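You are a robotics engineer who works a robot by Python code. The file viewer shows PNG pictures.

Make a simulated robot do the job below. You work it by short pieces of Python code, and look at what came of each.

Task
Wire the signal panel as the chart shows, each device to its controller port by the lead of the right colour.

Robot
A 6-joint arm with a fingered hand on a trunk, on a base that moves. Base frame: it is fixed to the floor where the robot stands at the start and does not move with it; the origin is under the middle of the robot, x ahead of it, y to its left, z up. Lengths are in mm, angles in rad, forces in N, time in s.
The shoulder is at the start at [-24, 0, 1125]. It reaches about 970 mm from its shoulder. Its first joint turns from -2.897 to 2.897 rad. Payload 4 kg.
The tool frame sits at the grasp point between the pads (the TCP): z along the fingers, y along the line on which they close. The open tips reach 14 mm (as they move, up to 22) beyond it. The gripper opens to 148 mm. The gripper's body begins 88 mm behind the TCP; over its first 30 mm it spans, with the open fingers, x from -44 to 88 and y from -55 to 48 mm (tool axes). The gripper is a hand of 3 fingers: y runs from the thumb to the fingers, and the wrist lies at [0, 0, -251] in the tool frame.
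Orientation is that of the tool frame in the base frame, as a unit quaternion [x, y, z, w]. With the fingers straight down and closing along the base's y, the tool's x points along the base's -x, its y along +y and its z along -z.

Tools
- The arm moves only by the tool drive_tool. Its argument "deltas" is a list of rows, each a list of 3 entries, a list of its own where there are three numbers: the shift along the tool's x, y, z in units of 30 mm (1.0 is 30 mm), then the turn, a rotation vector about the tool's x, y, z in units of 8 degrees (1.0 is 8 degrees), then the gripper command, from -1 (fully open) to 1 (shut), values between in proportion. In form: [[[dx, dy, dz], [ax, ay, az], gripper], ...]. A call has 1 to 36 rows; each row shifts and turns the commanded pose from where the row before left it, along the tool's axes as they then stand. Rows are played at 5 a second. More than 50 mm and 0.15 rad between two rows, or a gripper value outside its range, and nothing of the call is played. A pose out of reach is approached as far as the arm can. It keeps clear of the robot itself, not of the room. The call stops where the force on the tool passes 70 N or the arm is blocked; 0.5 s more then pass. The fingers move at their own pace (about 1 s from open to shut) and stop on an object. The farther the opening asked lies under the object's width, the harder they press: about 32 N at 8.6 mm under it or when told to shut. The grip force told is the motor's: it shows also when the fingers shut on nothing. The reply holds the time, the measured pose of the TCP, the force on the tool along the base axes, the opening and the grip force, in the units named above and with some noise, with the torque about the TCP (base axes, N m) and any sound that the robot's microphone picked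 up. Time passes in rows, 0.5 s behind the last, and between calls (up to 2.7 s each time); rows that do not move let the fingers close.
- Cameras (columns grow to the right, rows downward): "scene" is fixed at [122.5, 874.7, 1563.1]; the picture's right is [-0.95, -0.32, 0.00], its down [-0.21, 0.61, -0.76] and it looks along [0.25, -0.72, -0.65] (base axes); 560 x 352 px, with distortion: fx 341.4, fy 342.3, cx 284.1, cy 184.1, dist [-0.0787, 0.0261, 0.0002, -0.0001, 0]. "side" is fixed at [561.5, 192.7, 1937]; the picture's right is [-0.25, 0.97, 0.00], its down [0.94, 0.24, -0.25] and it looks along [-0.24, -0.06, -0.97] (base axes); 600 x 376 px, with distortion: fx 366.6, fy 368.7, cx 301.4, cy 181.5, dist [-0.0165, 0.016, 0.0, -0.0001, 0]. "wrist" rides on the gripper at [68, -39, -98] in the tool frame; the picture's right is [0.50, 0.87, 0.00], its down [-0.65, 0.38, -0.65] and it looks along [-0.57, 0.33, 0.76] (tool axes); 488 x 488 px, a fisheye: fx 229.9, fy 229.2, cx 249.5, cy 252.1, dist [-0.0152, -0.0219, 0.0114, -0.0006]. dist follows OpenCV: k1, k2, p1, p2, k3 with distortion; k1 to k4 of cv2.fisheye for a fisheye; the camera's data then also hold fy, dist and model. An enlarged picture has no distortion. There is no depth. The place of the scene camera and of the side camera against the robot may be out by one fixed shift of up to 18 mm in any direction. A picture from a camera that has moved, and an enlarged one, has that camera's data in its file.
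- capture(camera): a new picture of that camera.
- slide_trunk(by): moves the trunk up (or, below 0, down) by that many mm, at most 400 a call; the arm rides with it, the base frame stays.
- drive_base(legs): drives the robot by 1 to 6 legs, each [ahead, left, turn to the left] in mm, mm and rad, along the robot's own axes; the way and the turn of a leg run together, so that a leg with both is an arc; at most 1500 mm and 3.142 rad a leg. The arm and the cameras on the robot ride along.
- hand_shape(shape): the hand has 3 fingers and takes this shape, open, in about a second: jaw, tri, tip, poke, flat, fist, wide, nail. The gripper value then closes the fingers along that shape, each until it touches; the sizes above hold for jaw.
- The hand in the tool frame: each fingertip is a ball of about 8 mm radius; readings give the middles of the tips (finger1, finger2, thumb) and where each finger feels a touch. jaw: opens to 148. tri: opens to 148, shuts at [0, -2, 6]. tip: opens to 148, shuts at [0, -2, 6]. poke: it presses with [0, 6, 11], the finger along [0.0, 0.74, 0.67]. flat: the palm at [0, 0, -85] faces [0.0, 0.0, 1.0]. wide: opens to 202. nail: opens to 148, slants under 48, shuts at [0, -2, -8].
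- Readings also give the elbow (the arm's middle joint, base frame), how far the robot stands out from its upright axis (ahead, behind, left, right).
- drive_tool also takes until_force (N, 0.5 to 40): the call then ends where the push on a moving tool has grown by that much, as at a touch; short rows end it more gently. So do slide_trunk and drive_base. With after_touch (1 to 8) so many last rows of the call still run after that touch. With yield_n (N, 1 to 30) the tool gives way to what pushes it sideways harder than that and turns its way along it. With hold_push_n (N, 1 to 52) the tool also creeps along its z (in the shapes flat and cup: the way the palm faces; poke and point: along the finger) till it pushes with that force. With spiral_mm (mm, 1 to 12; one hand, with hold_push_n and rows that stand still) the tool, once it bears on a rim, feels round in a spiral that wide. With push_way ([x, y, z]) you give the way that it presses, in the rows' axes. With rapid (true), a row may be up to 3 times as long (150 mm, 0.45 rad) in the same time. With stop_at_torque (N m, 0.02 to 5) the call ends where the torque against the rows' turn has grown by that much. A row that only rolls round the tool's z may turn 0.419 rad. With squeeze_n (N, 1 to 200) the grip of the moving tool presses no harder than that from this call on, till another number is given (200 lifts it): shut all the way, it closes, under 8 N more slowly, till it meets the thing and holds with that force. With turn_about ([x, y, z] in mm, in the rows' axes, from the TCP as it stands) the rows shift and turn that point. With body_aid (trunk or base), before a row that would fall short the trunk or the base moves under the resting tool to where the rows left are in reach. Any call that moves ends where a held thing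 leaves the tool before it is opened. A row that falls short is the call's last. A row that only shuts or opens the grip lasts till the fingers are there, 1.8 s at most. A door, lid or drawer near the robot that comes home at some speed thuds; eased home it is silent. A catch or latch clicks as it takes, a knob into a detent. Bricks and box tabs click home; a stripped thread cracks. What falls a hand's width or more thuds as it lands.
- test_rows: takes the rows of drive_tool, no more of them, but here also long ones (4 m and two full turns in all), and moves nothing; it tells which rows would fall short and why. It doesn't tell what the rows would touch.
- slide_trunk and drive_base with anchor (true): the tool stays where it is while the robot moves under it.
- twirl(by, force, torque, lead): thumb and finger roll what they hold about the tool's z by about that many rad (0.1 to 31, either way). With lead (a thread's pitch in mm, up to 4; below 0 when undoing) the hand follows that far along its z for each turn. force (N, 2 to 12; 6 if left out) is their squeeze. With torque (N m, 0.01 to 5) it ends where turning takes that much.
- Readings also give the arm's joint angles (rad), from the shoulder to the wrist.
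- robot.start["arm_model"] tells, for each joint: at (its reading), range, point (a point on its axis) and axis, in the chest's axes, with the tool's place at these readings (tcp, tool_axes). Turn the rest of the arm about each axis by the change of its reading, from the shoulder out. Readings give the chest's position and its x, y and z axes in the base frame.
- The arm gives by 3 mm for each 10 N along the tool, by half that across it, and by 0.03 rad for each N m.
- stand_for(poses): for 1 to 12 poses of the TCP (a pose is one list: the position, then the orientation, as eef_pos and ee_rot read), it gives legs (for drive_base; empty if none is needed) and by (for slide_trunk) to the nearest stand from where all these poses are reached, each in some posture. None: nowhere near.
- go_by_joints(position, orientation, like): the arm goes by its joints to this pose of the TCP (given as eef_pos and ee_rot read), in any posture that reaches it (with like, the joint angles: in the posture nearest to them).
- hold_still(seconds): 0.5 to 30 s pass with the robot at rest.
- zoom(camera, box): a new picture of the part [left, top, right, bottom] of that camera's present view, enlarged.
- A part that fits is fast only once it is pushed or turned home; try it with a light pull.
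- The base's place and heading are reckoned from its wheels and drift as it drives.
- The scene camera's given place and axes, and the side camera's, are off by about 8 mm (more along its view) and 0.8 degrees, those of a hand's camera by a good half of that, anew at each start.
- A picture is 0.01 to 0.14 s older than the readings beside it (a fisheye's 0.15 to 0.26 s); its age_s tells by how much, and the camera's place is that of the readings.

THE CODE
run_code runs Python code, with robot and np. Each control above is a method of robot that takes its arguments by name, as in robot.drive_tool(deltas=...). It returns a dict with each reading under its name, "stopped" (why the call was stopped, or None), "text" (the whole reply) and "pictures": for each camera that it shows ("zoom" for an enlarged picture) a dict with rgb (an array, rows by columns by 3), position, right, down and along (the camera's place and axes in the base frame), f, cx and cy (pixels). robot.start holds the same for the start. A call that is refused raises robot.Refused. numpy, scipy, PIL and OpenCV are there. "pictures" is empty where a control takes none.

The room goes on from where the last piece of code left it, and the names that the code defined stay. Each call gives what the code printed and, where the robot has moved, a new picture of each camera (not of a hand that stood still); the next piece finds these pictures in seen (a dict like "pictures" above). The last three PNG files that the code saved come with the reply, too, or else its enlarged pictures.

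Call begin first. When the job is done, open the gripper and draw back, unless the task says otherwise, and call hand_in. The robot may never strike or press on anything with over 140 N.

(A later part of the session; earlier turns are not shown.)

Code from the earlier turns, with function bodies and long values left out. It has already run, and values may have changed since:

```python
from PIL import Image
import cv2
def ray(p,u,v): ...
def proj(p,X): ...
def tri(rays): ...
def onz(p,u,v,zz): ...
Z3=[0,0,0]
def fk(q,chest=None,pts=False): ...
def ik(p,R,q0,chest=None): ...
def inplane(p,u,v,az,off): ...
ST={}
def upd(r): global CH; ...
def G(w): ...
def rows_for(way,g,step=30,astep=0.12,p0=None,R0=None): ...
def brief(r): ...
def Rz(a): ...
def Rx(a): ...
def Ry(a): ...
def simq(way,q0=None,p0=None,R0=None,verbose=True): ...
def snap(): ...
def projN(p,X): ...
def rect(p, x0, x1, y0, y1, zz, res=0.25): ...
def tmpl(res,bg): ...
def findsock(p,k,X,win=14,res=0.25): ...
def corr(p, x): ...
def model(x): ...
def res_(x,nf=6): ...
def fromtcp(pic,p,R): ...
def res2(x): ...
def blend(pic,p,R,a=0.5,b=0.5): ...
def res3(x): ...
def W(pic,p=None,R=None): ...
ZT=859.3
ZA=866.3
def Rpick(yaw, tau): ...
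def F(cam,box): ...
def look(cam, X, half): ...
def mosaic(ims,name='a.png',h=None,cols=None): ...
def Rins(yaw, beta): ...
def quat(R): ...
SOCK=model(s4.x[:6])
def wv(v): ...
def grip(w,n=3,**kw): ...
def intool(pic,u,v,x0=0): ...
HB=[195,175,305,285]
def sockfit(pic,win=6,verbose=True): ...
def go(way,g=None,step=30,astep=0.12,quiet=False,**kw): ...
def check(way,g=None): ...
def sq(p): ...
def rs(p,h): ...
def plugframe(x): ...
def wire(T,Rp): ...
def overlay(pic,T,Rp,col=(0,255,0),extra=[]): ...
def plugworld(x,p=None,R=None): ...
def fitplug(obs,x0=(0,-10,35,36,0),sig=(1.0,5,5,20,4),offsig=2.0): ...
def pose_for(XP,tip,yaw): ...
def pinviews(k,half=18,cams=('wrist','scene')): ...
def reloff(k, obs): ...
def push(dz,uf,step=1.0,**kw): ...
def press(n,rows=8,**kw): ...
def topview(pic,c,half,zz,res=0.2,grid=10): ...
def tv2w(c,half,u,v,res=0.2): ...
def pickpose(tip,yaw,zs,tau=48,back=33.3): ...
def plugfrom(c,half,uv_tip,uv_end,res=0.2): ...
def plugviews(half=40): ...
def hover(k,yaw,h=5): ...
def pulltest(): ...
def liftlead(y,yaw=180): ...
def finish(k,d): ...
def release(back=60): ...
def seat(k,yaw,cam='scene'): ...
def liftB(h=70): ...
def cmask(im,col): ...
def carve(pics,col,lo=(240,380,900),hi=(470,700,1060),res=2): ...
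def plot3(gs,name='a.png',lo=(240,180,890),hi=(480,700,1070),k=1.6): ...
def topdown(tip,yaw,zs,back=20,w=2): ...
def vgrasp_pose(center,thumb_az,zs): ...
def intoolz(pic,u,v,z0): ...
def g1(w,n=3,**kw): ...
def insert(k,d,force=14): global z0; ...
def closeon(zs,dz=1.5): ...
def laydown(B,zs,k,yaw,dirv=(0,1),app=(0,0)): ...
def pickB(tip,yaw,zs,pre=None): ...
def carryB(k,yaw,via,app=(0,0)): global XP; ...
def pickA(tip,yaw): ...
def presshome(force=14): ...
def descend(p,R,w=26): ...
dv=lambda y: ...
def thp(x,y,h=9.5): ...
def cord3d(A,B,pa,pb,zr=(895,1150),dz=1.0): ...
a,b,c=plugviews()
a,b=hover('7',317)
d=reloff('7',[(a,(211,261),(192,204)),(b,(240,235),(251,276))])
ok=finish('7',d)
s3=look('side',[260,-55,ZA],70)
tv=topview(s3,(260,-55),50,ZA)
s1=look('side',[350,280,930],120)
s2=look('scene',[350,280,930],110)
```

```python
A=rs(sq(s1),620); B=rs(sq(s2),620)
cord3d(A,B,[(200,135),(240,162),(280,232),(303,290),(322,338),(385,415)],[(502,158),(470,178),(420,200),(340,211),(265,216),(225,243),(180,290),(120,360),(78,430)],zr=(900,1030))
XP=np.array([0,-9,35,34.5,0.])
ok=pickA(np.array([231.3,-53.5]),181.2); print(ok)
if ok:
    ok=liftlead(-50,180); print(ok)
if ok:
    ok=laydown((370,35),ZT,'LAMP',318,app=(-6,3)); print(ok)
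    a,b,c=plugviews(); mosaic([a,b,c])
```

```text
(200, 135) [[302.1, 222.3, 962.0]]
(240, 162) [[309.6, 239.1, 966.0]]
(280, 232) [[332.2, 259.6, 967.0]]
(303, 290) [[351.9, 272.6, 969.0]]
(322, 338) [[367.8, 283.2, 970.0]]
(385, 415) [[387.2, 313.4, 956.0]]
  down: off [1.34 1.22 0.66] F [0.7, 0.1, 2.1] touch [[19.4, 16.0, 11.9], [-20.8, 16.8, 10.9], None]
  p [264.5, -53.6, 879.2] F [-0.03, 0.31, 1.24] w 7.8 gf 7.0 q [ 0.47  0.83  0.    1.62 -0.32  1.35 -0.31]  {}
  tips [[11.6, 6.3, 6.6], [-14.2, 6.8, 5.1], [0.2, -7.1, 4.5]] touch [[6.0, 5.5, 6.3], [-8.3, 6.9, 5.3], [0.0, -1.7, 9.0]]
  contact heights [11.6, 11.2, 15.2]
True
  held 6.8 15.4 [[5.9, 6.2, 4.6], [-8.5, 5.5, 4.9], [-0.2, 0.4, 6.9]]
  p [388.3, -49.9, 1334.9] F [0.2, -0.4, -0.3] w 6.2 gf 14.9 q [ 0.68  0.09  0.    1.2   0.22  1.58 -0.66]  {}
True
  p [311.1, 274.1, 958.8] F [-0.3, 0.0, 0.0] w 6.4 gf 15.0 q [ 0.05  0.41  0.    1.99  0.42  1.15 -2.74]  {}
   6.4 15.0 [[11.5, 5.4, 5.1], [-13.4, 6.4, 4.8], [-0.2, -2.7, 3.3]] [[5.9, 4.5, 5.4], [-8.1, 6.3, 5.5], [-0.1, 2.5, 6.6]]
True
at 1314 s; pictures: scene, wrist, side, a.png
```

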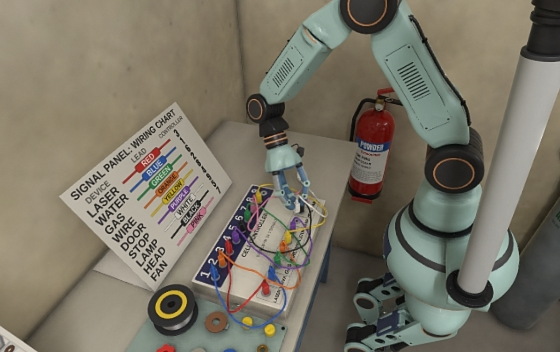

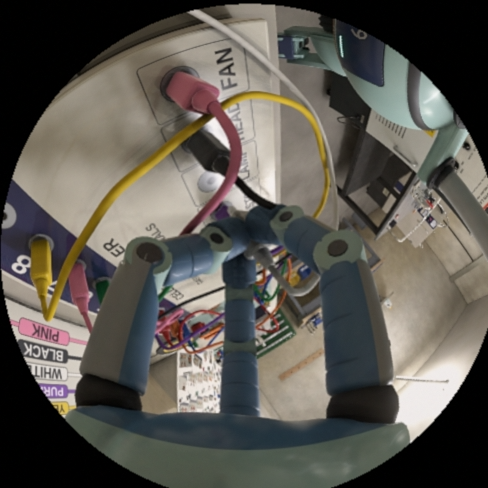

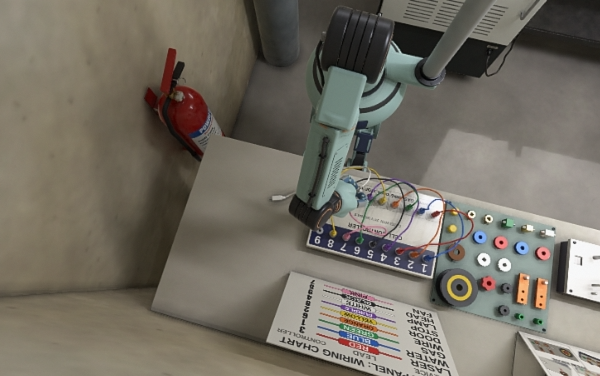

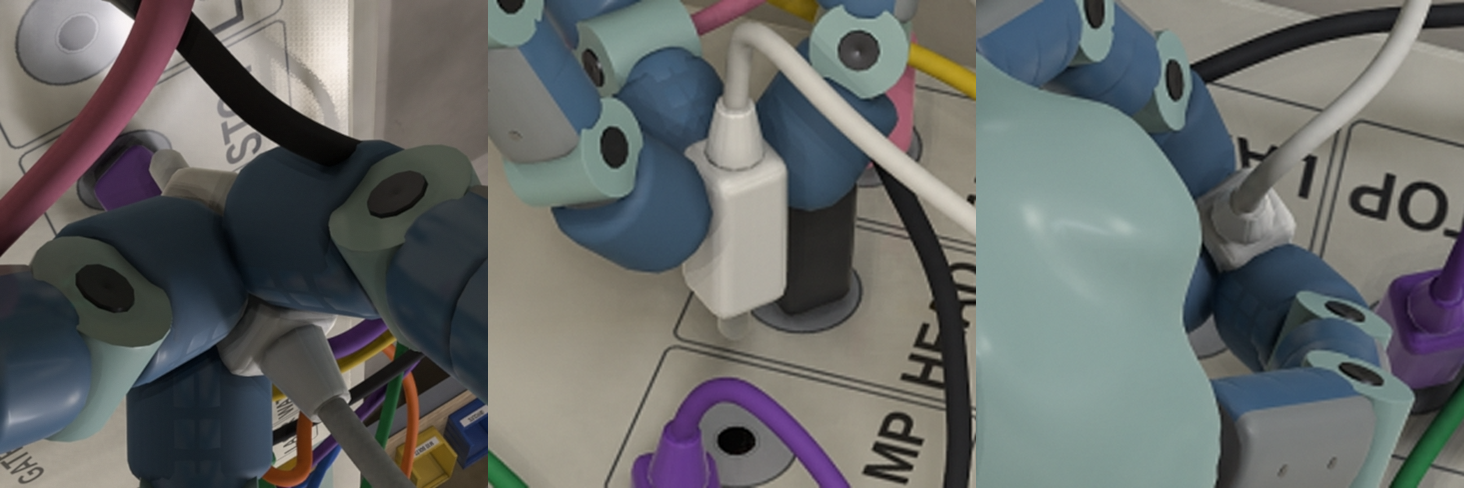

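```python
XP,off=fitplug([(a,2.2,168,166,1.5),(a,49,326,402,2),(a,39,290,345,4),(b,2.2,733-488,323,2),(b,39,735-488,156,3),(b,49,736-488,105,2),(c,49,1243-976,207,3)],sig=(1.5,6,6,20,5))
a,b=hover('LAMP',318)
```

```text
plug [-1.13 -7.07 35.75 32.68 -0.89 -0.11 -0.98  0.34] res [-0.32 -0.31  0.59  0.23 -0.36  0.04  0.35  0.55 -0.56 -0.78 -1.4   0.41 -0.43 -2.1  -0.75  0.49  0.13 -0.17 -0.18 -0.05 -0.49  0.17]
at 1316 s; pictures: scene, wrist, side, a.png
```

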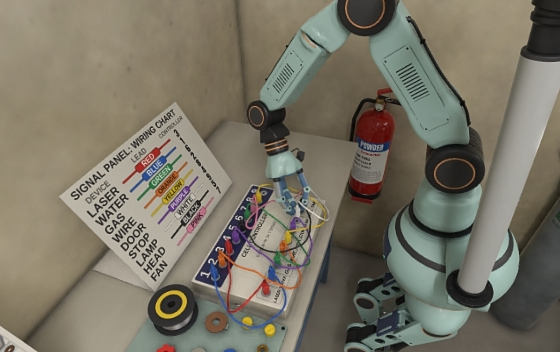

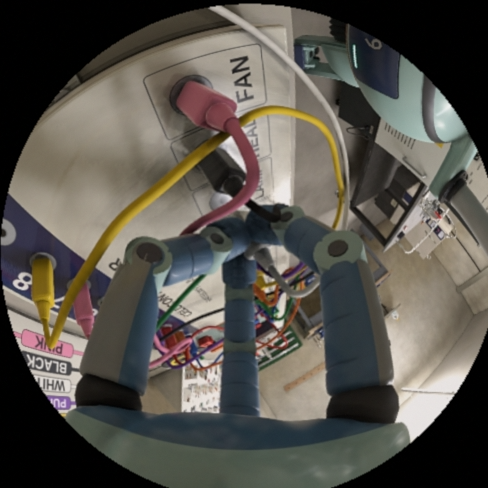

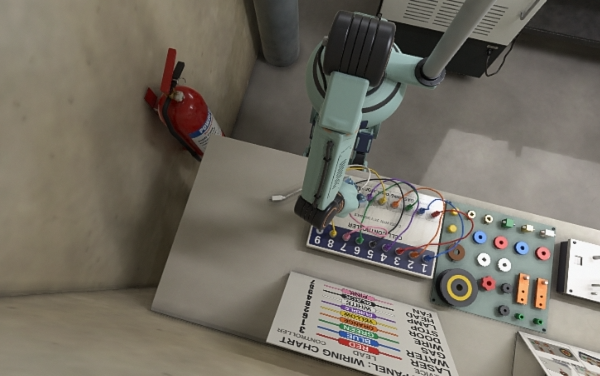

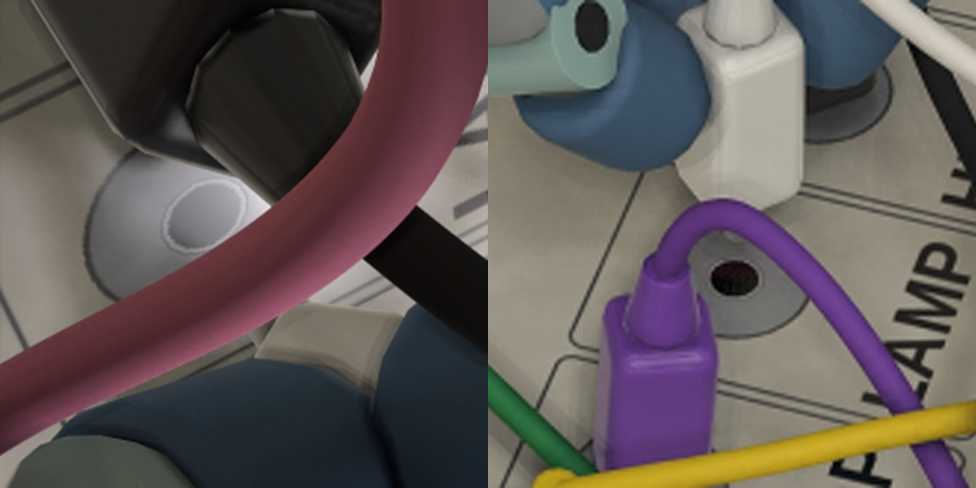

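```python
a0=F('wrist',HB); o,dd=ray(a0,168,166); uv=projN(a,o+dd/np.linalg.norm(dd)*150); print(uv)
d=reloff('LAMP',[(a,tuple(uv),(205,217)),(b,(249,226),(247,279))])
im=a0['rgb'].copy(); cv2.circle(im,(168,166),16,(255,0,0),1); cv2.circle(im,(326,402),5,(255,0,0),1)
b2=rs(sq(look('scene',SOCK['LAMP']+[0,0,6],12)),488)
mosaic([im,b2])
```

```text
[267.37 300.2 ]
   hole seen at [ 0.16 -0.68]
   hole seen at [-0.63  0.41]
   pin rel [-0.32  0.22 10.5 ] [0.10273413122082999, 0.10273413122084753]
at 1316 s; pictures: a.png
```

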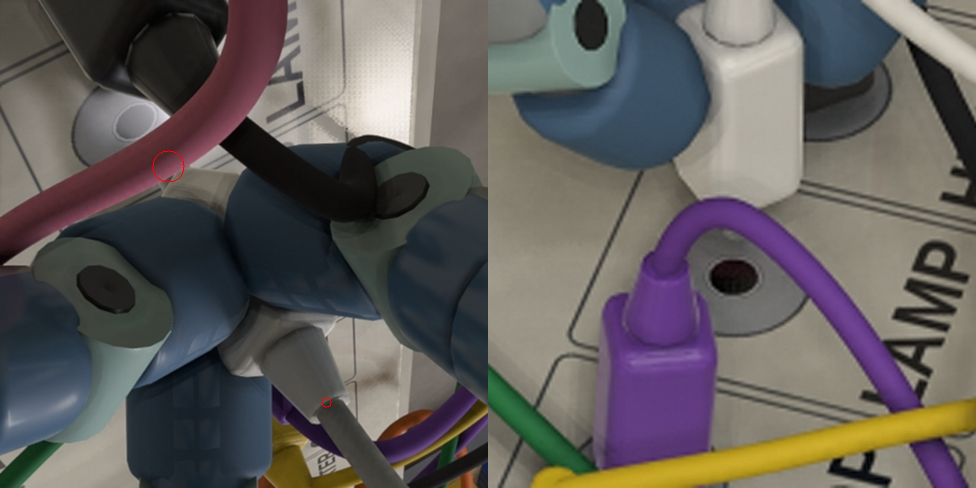

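```python
ok=finish('LAMP',d); print(ok)
```

```text
p [308.6, 272.8, 931.1] F [-0.2, 1.2, 1.9] w 7.1 gf 15.1 q [ 0.03  0.45  0.    2.02  0.4   1.05 -2.73] STOP:stopped in row 8: the force on the tool changed by as much as was asked; the commanded pose now lies on the row's line, as far along as the tool got {}
    ['moment: [-0.06, -0.01, -0.07]', 'touch: [[6.3, 4.9, 4.5], [-7.6, 4.9, 5.3], [0.4, 1.6, 6.2]]']
depth 2.7
  p [309.8, 272.9, 927.6] F [0.02, 1.31, 8.27] w 7.1 gf 14.8 q [ 0.03  0.46  0.    2.02  0.41  1.04 -2.74]  {}
    ['moment: [0.01, 0.07, -0.02]', 'fingertips: [[11.0, 5.1, 5.0], [-13.3, 6.4, 4.9], [0.6, -0.4, 2.4]]', 'touch: [[6.3, 5.6, 4.9], [-8.2, 6.6, 5.9], [0.4, 2.8, 4.9]]']
depth 6.2
  p [309.0, 272.0, 924.4] F [0.39, 0.0, 13.19] w 7.1 gf 15.0 q [ 0.03  0.46  0.    2.02  0.41  1.04 -2.74]  {}
    ['moment: [0.06, 0.05, -0.04]', 'fingertips: [[11.0, 5.1, 5.0], [-13.3, 6.4, 4.9], [0.2, 0.0, 2.5]]', 'touch: [[6.9, 6.7, 5.7], [-8.3, 6.2, 5.3], [-0.5, 4.2, 4.2]]']
depth 9.4
  p [310.4, 271.8, 920.5] F [0.93, -0.28, 12.59] w 7.1 gf 15.1 q [ 0.03  0.47  0.    2.02  0.41  1.03 -2.74]  {'heard': 'snap'}
    ['moment: [0.0, 0.06, -0.05]', 'fingertips: [[11.0, 5.1, 5.0], [-13.3, 6.4, 4.9], [0.1, 0.4, 0.5]]', 'touch: [[6.2, 5.9, 4.6], [-7.6, 6.4, 5.2], [0.6, 5.0, 3.7]]', 'heard: snap']
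depth 13.3
snap: True
  p [309.1, 273.6, 923.6] F [-0.27, 1.44, -1.37] w 6.2 gf 14.8 q [ 0.03  0.46  0.    2.02  0.41  1.03 -2.74]  {}
  pull: rose 3.1
  p [309.7, 271.9, 926.2] F [-0.48, 0.16, 1.06] w 23.0 gf 0.0 q [ 0.03  0.46  0.    2.02  0.41  1.04 -2.74]  {}
  tips [[18.1, 10.6, 6.2], [-17.0, 10.3, 5.4], [0.6, -20.2, 6.1]] touch [None, None, [-4.7, -22.8, 15.5]]
  p [334.6, 252.0, 1003.8] F [-0.3, 0.2, -0.9] w 24.0 gf 0.1 q [ 0.08  0.35  0.    1.9   0.35  1.26 -2.68]  {}
True
at 1330 s; pictures: scene, wrist, side
```

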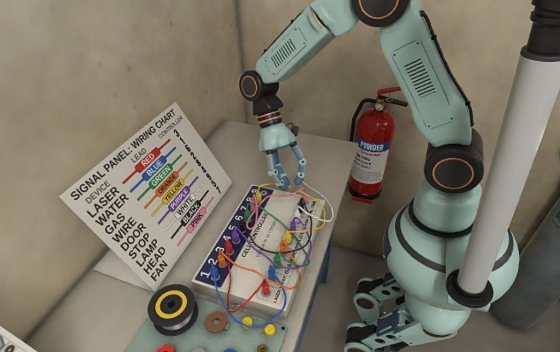

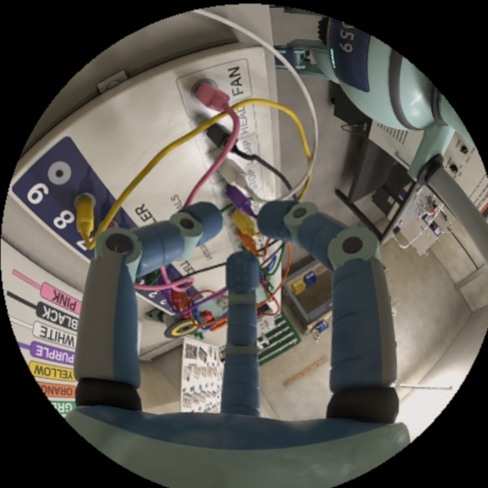

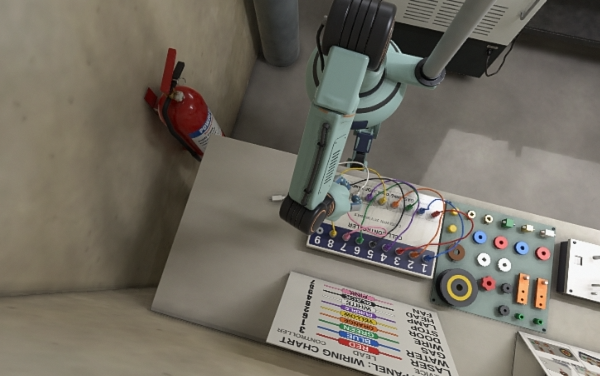

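```python
r=go([([345,260,1080],Rins(305,20)),([360,360,1120],Rins(290,5))],G(26))
c=(360,55); half=50
s1=look('side',[360,55,ZA],70); tv=topview(s1,c,half,ZA)
s2=look('scene',[310,210,910],120); s3=look('side',[310,190,910],140)
mosaic([tv,rs(sq(s2),500),rs(sq(s3),500)])
```

```text
p [359.4, 359.5, 1122.6] F [0.7, 1.3, 0.0] w 26.0 gf 0.1 q [-0.37  0.04  0.    1.86  0.04  1.12 -1.56]  {}
at 1331 s; pictures: scene, wrist, side, a.png
```

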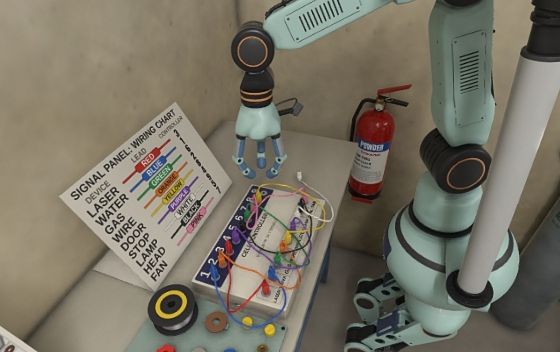

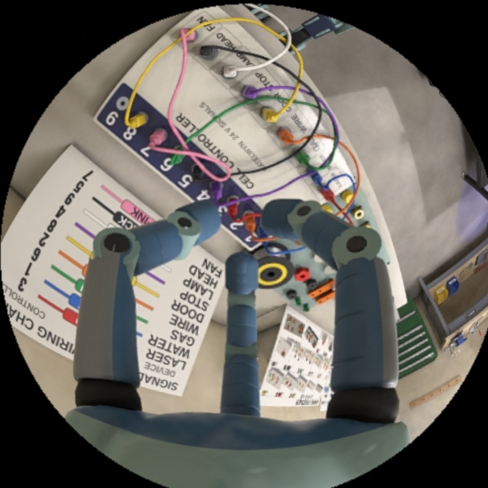

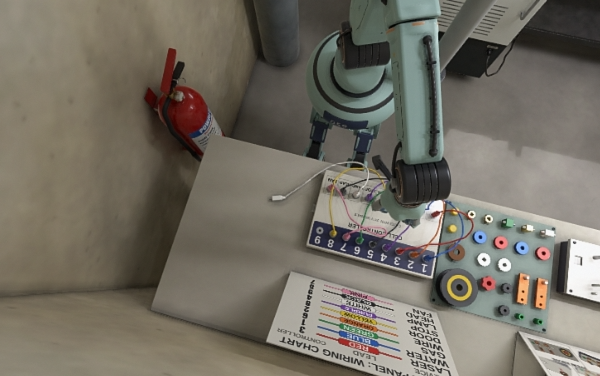

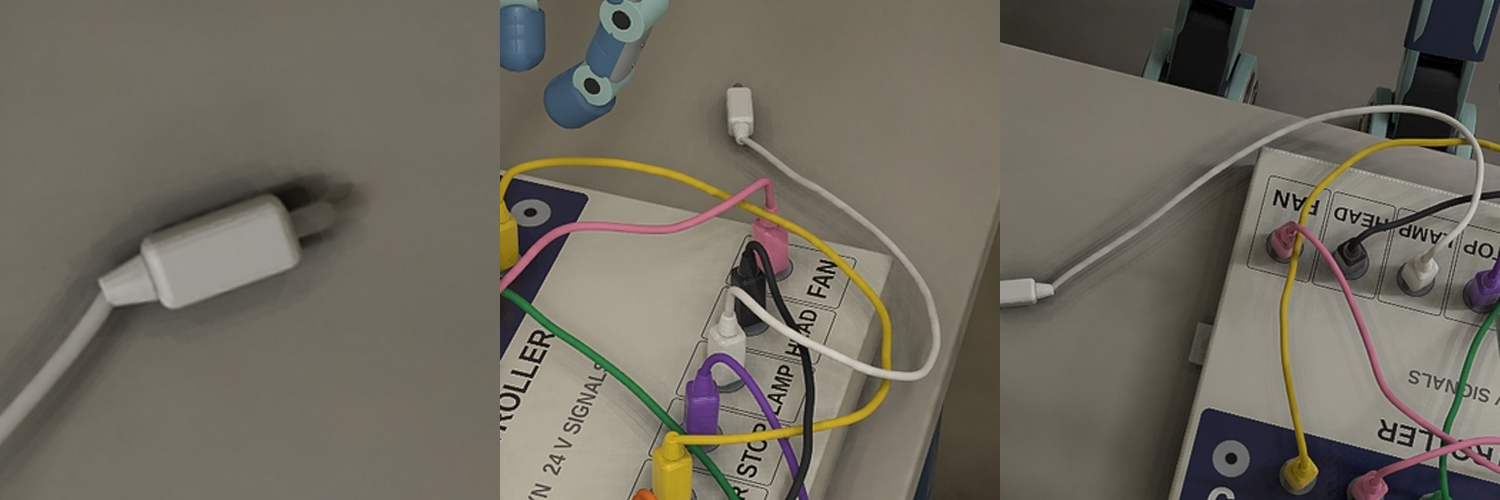

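```python
tip,yaw=plugfrom(c,half,(336,213),(102,290))
p,R=pickpose(tip,yaw,ZT,tau=45,back=34)
way=[([350,200,1110],Rins(288,0)),(p+[0,0,120],Rpick(yaw,30)),(p+[0,0,35],R)]
ok=check(way+[(p,R)])
if ok:
    r=go(way,G(26),step=22,quiet=True); r=descend(p,R); ST['a1']=F('wrist',HB)
    ok=abs(ST['p'][2]-p[2])<=2.5
    if ok: ok=closeon(ZT)
    print(ok)
    if ok: ok=liftB(70); print(ok)
    if ok:
        ok=carryB('9',315,[([375,100,1010],Rpick(292,15)),([420,150,1020],Rins(305,22))]); print(ok)
        a,b,c=plugviews(); mosaic([a,b,c])
    else: mosaic([ST['a1'],F('wrist',HB),sq(look('scene',p,80))],h=400)
```

```text
plug tip [367.4  37.8] yaw 288.2 len 49.3
  down: off [ 0.08  2.66 -0.56] F [-0.5, -1.0, 3.2] touch [[15.3, 13.1, 14.6], [-14.3, 13.2, 14.5], None]
  p [358.1, 69.1, 877.8] F [0.13, -0.05, 1.36] w 9.1 gf 8.8 q [-0.11  0.54  0.    2.36 -1.66  0.78 -0.16]  {}
  tips [[11.8, 5.7, 6.3], [-13.9, 5.4, 5.3], [-0.3, -7.0, 5.4]] touch [[5.7, 6.0, 4.7], [-7.7, 6.0, 5.6], [0.0, -2.6, 8.7]]
  contact heights [11.0, 10.3, 14.2]
True
  p [357.9, 68.7, 947.8] F [0.0, -0.4, -0.1] w 7.8 gf 15.3 q [-0.12  0.32  0.    2.38 -1.47  0.78 -0.44]  {}
   [[10.5, 5.7, 5.8], [-12.4, 7.7, 5.7], [0.7, -4.9, 3.7]] [[6.2, 5.7, 4.8], [-8.3, 5.9, 4.5], [0.2, 0.6, 6.9]]
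True
  p [433.4, 199.8, 960.3] F [0.2, -0.1, -0.1] w 7.8 gf 15.2 q [ 0.18  0.66  0.    1.5   0.36  1.4  -2.7 ]  {}
   7.8 14.5 [[11.2, 5.1, 5.7], [-13.2, 5.8, 5.2], [-0.3, -4.4, 3.3]] [[5.7, 4.6, 5.4], [-7.7, 6.0, 5.6], [-0.6, 0.9, 5.9]]
True
at 1350 s; pictures: scene, wrist, side, a.png
```

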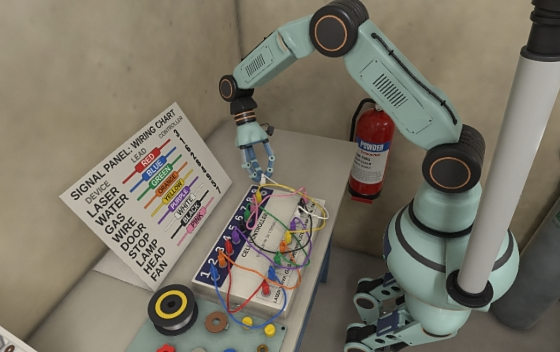

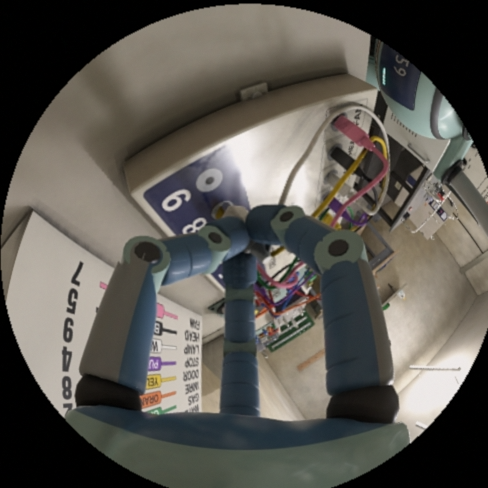

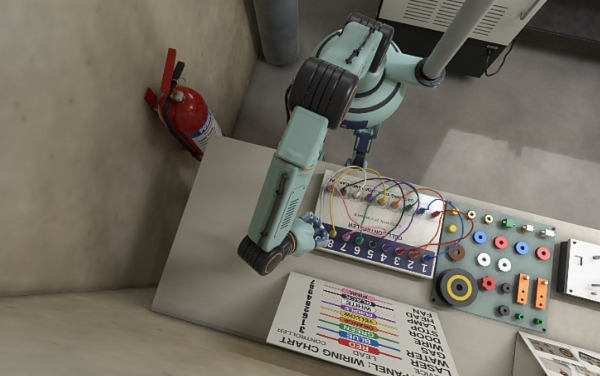

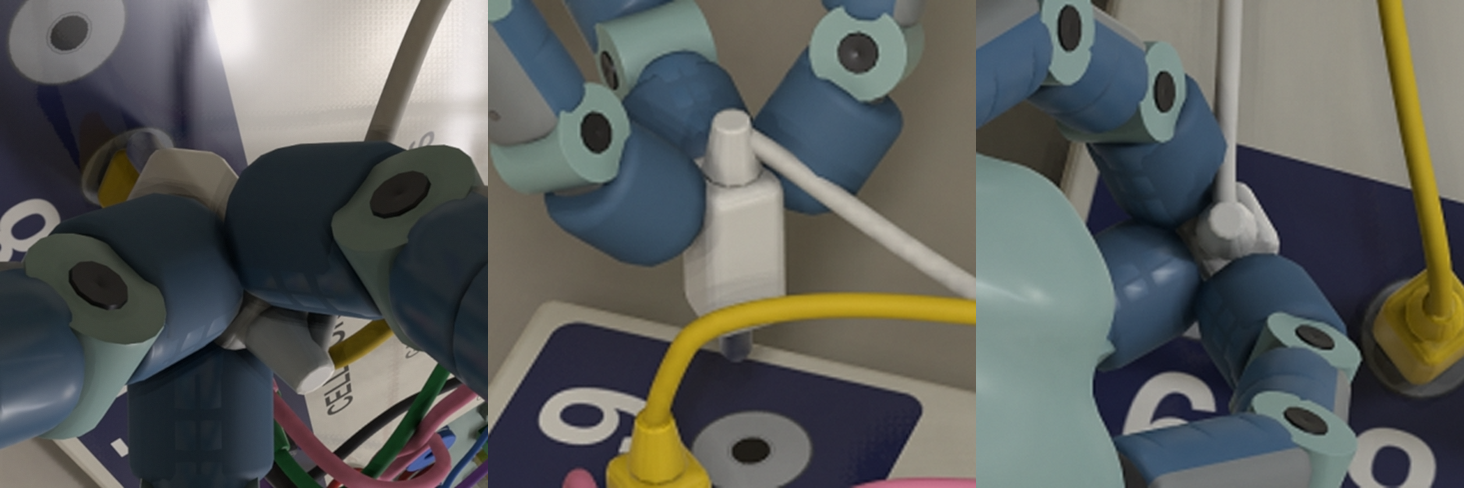

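```python
XP,off=fitplug([(a,2.2,150,149,3),(a,49,317,378,1.5),(a,39,272,327,4),(b,2.2,737-488,346,2),(b,39,732-488,172,3),(b,49,731-488,119,1.5),(c,49,1227-976,217,2)],sig=(1.5,6,6,20,5))
a,b=hover('9',315)
```

```text
plug [ -0.86 -10.54  37.37  34.11  -2.34  -0.52   0.36  -0.69] res [-0.25  0.05 -0.23  0.27  1.05 -0.99  0.13  0.09 -0.07 -0.93 -0.5   0.43 -0.14 -0.54 -0.57 -0.09  0.39 -0.09 -0.47 -0.26  0.18 -0.35]
at 1352 s; pictures: scene, wrist, side, a.png
```

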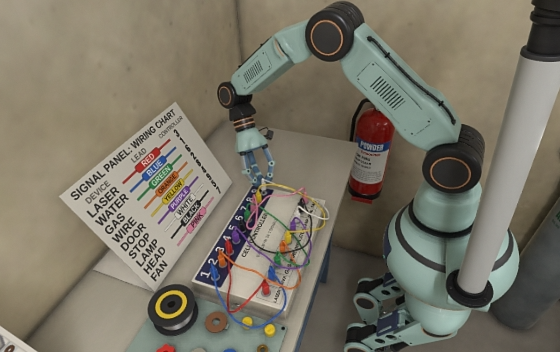

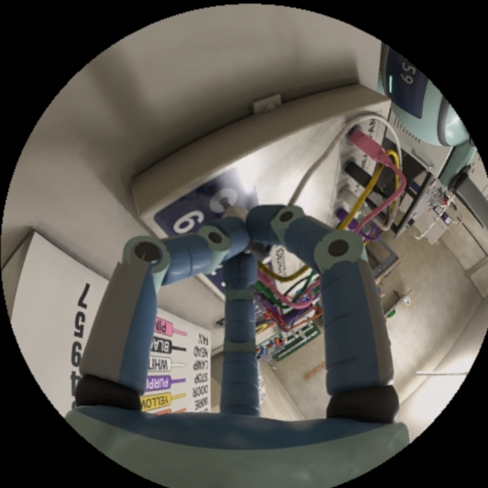

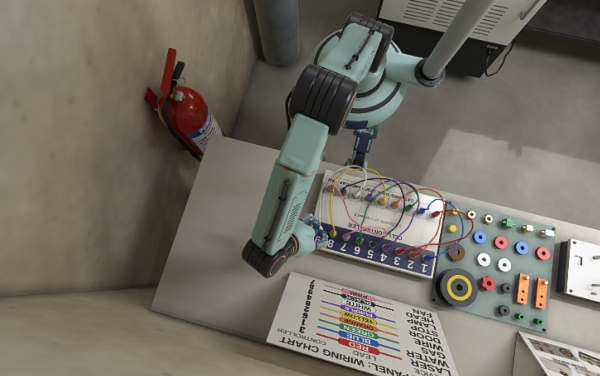

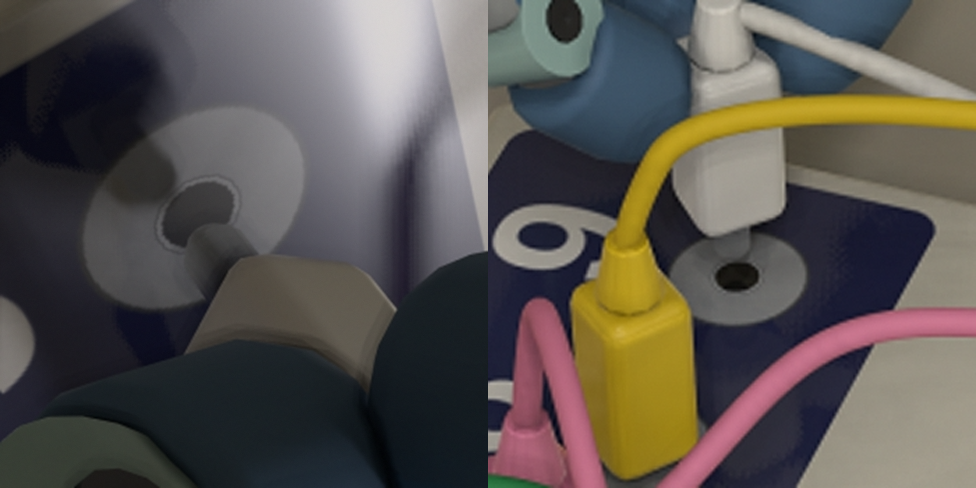

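```python
d=reloff('9',[(a,(217,254),(199,213)),(b,(244,244),(250,276))])
ok=finish('9',d); print(ok)
```

```text
hole seen at [ 0.2  -1.92]
   hole seen at [-0.66  0.17]
   pin rel [ 0.92 -0.78  5.35] [0.02293729763001096, 0.022937297629998733]
  p [435.2, 197.0, 934.8] F [0.9, 0.4, 0.3] w 8.0 gf 14.9 q [ 0.17  0.7   0.    1.49  0.33  1.35 -2.67] STOP:stopped in row 10: the force on the tool changed by as much as was asked; the commanded pose now lies on the row's line, as far along as the tool got {}
    ['moment: [0.0, -0.02, 0.0]', 'touch: [[6.2, 4.4, 5.7], [-7.9, 4.8, 5.1], [-0.6, 0.8, 5.5]]']
depth 2.4
  p [436.0, 195.7, 929.2] F [1.28, -0.96, 8.77] w 8.1 gf 15.1 q [ 0.17  0.71  0.    1.49  0.33  1.35 -2.68]  {}
    ['moment: [0.05, 0.11, 0.03]', 'fingertips: [[11.2, 5.1, 5.7], [-13.2, 5.8, 5.2], [0.1, -1.2, 2.7]]', 'touch: [[5.8, 5.2, 5.6], [-7.8, 5.6, 4.5], [0.3, 3.0, 5.6]]']
depth 8.0
  p [434.4, 197.7, 925.3] F [1.56, -1.4, 10.77] w 7.4 gf 15.0 q [ 0.17  0.72  0.    1.49  0.33  1.34 -2.68]  {'heard': 'snap'}
    ['moment: [0.08, 0.06, -0.01]', 'fingertips: [[11.5, 6.1, 4.9], [-13.2, 5.8, 5.2], [0.1, -1.2, 2.7]]', 'touch: [[5.3, 5.6, 5.3], [-8.5, 5.7, 4.9], [-0.2, 3.9, 5.1]]', 'heard: snap']
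depth 11.9
snap: True
  p [434.7, 197.7, 926.4] F [0.06, -0.52, -2.1] w 6.9 gf 15.8 q [ 0.16  0.71  0.    1.5   0.33  1.34 -2.68]  {}
  pull: rose 1.1
  p [434.5, 197.9, 926.8] F [0.06, -0.2, -0.59] w 23.8 gf 0.0 q [ 0.16  0.71  0.    1.5   0.33  1.34 -2.68]  {}
  tips [[17.2, 10.1, 5.2], [-18.0, 9.6, 5.6], [-0.1, -18.6, 6.2]] touch None
  p [459.3, 175.7, 1007.4] F [-0.2, 0.5, -0.7] w 24.6 gf 0.1 q [ 0.2   0.66  0.    1.32  0.31  1.56 -2.63]  {}
True
at 1364 s; pictures: scene, wrist, side
```

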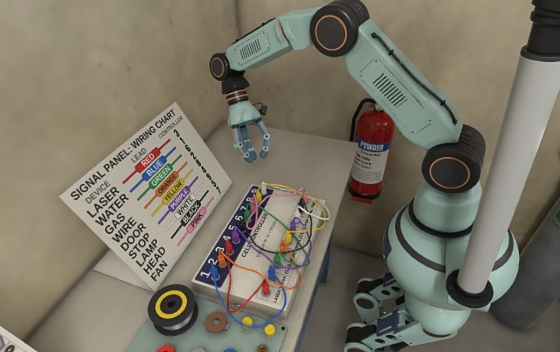

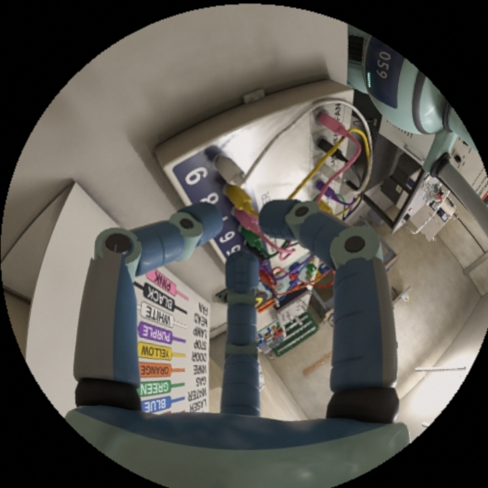

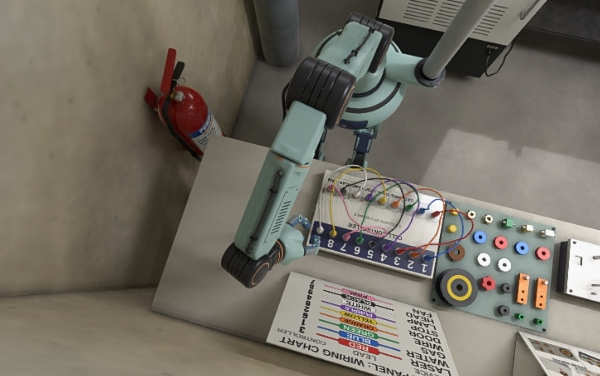

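```python
r=go([([430,110,1100],Rins(295,15)),([360,-10,1150],Rins(240,0))])
r=upd(robot.drive_tool(deltas=[[Z3,Z3,-1.0]]*6)); ST['g']=-1.0; brief(r)
r=upd(robot.hold_still(seconds=5))
s1=look('side',[355,360,920],200); s2=look('scene',[355,370,920],175)
mosaic([sq(s1),sq(s2)],h=900,name='a.png')
ch=F('scene',[55,95,240,295]); Image.fromarray(ch['rgb']).save('b.png')
```

```text
p [360.3, -10.5, 1151.5] F [0.3, -0.1, -0.7] w 24.6 gf 0.1 q [ 0.53  0.08  0.    1.73  0.07  1.22 -1.6 ]  {}
  p [360.5, -10.4, 1151.5] F [-0.13, -0.03, 0.14] w 146.7 gf 0.1 q [ 0.53  0.08  0.    1.73  0.07  1.22 -1.6 ]  {}
at 1375 s; pictures: scene, wrist, side, a.png, b.png
```

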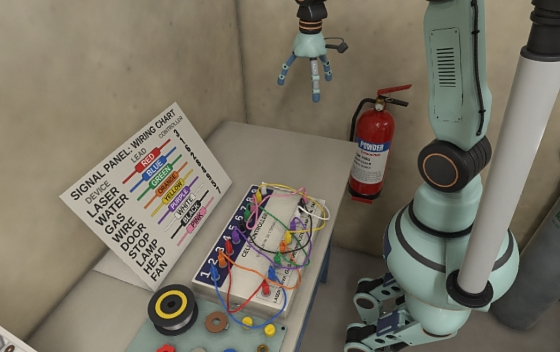

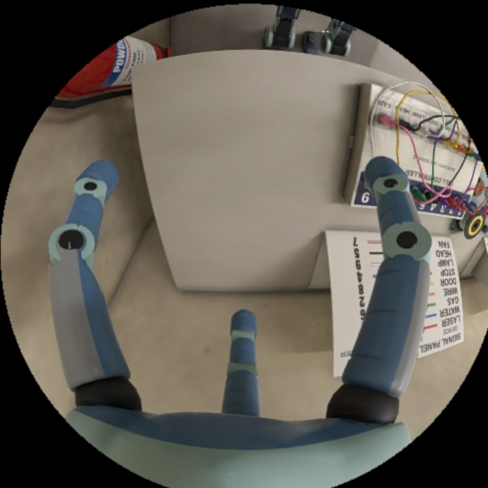

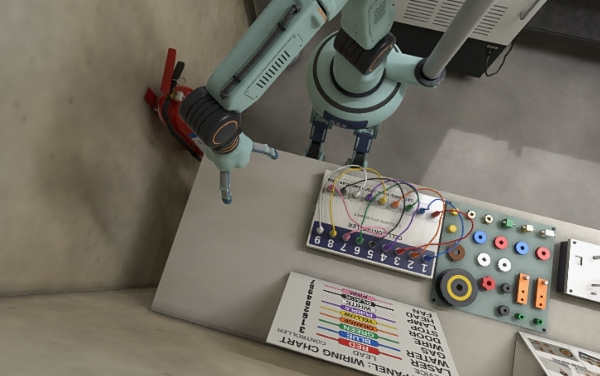

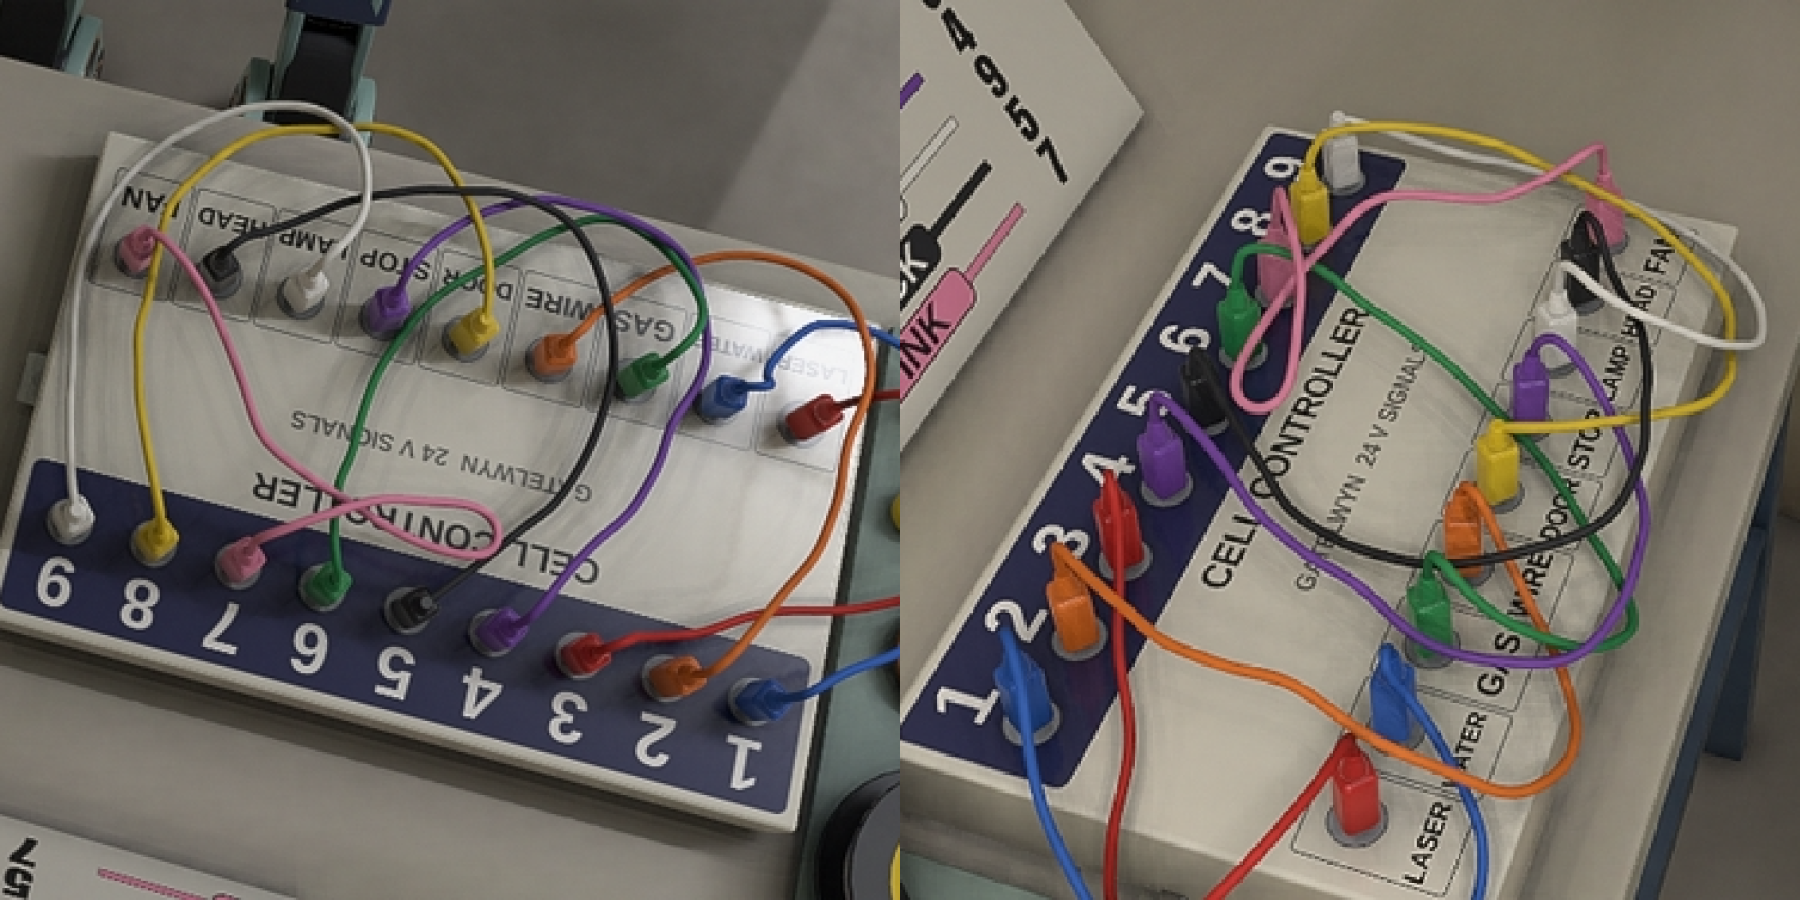

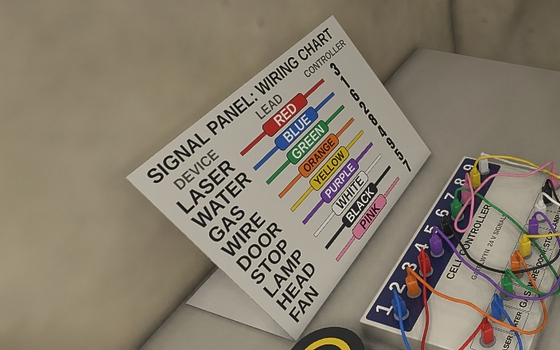

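```python
keys=['LASER','WATER','GAS','WIRE','DOOR','STOP','LAMP','HEAD','FAN']+[str(i) for i in range(1,10)]
ims=[]
for k in keys:
    b=rs(sq(look('scene',SOCK[k]+[0,0,18],30)),300); im=b['rgb'].copy()
    for h in (0,30,40):
        u=projN(b,SOCK[k]+[0,0,h]); cv2.drawMarker(im,(int(round(u[0])),int(round(u[1]))),(0,255,255),cv2.MARKER_CROSS,12,1)
    cv2.putText(im,k,(5,22),cv2.FONT_HERSHEY_SIMPLEX,0.7,(255,255,0),2); ims.append(im)
mosaic(ims,name='a.png',cols=6)
s0=robot.start['pictures']; n1=robot.capture(camera='side')['pictures']['side']['rgb']; n2=robot.capture(camera='scene')['pictures']['scene']['rgb']
up=lambda x,f: cv2.resize(x,None,fx=f,fy=f,interpolation=cv2.INTER_CUBIC)
mosaic([up(s0['side']['rgb'][150:376,260:600],2.6),up(n1[150:376,260:600],2.6)],name='b.png')
mosaic([up(s0['scene']['rgb'][80:352,0:410],2.2),up(n2[80:352,0:410],2.2)],name='c.png')
```

```text
at 1375 s; pictures: a.png, b.png, c.png
```

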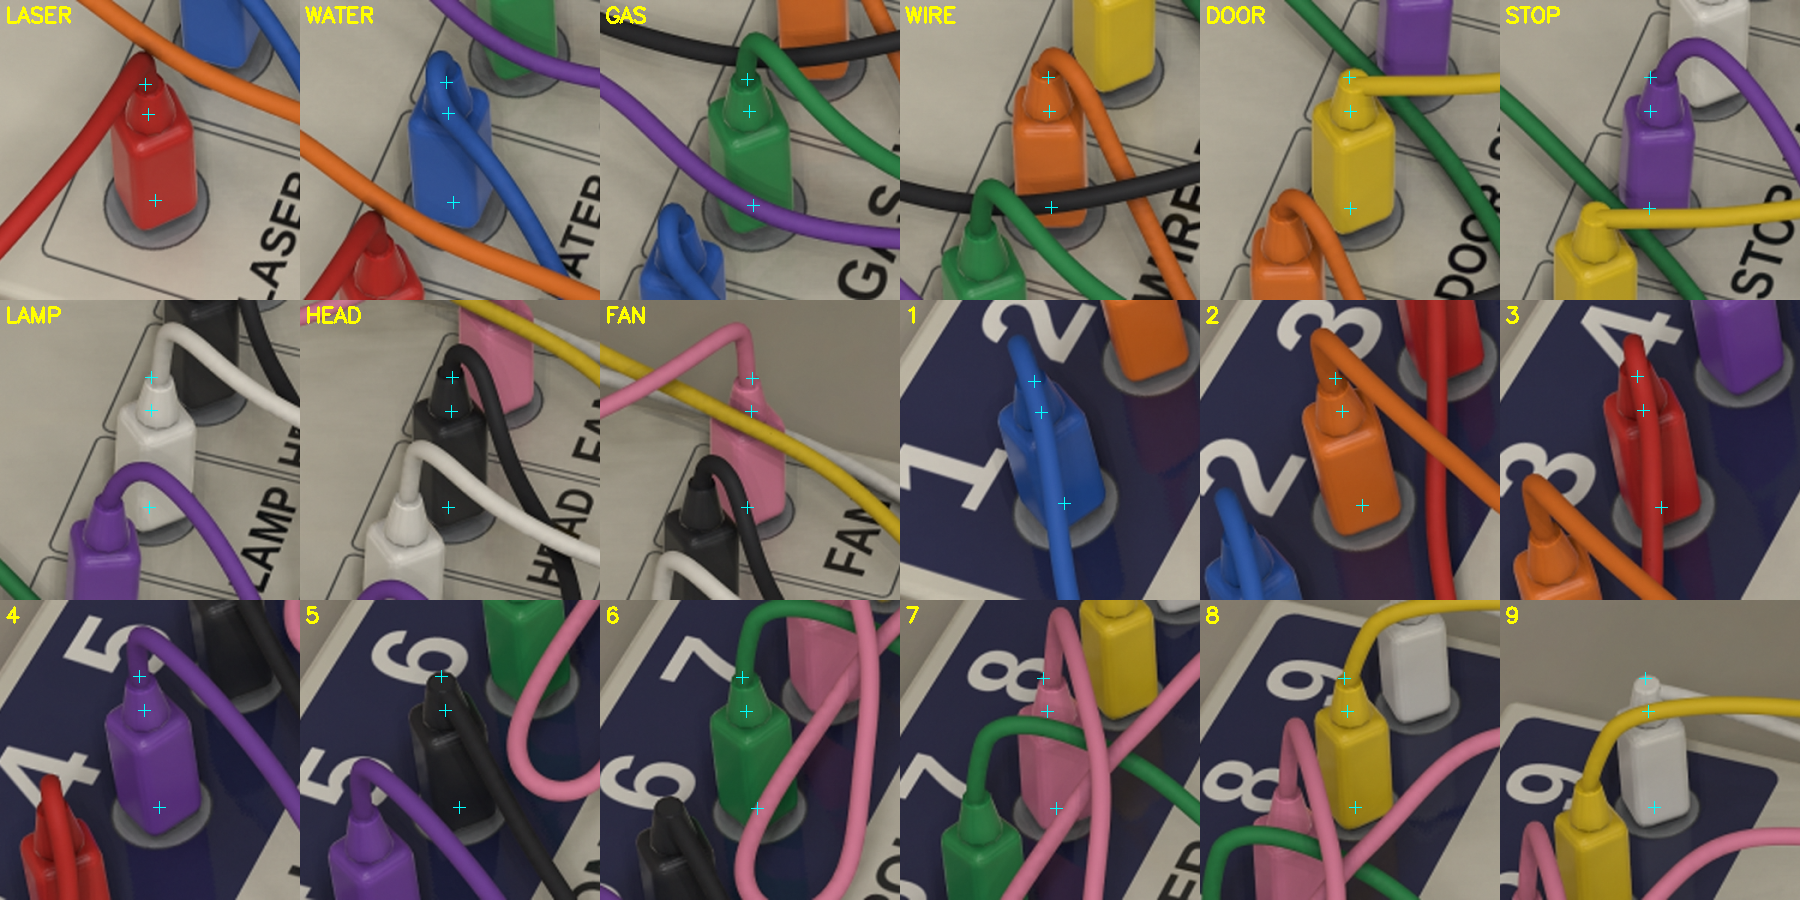

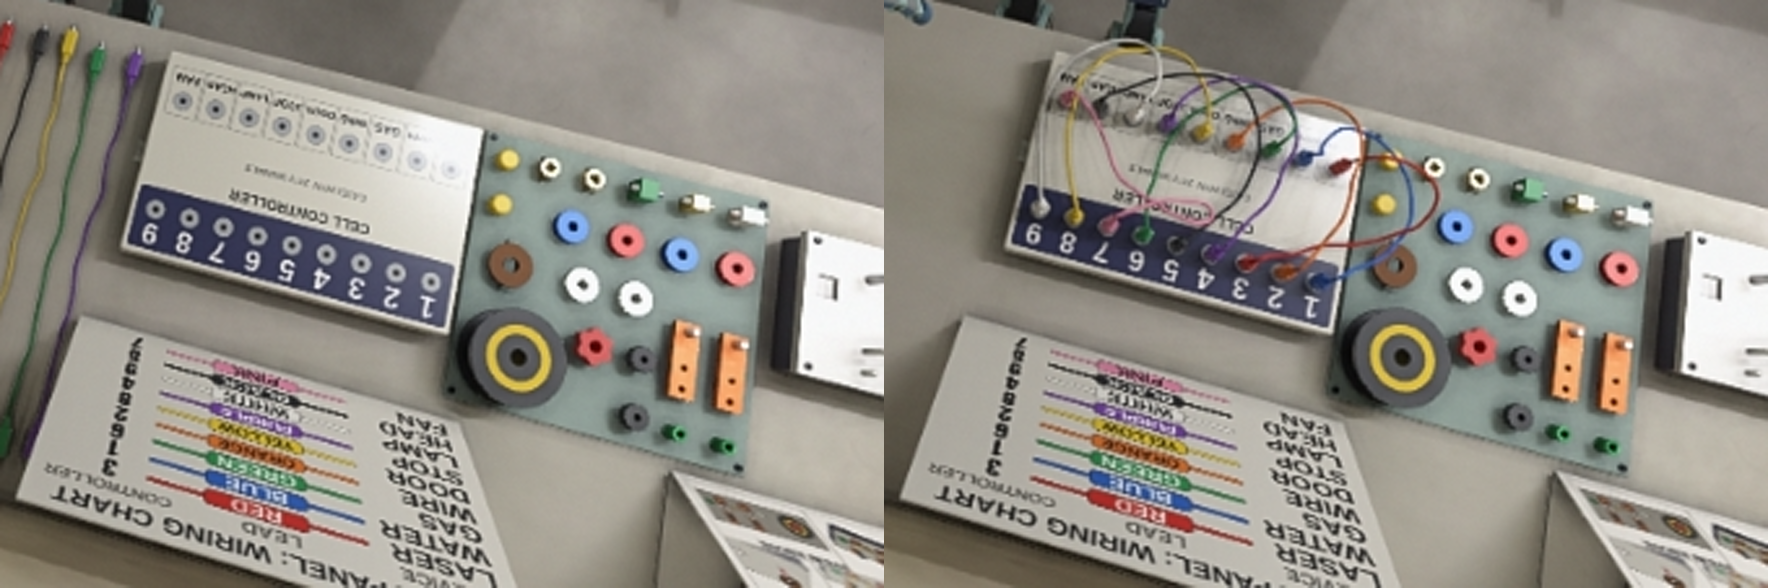

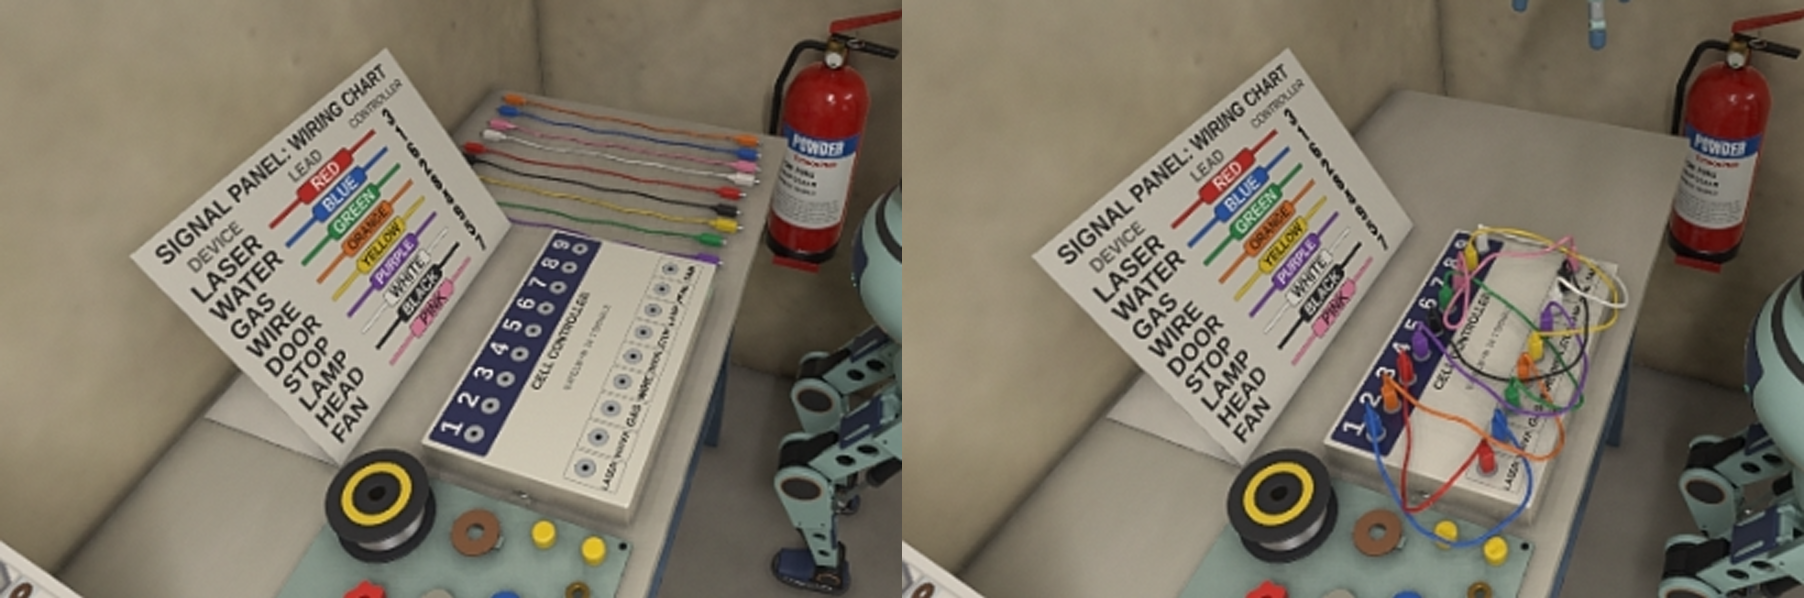

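Request:
hand_in()

```text
Handed in.
```

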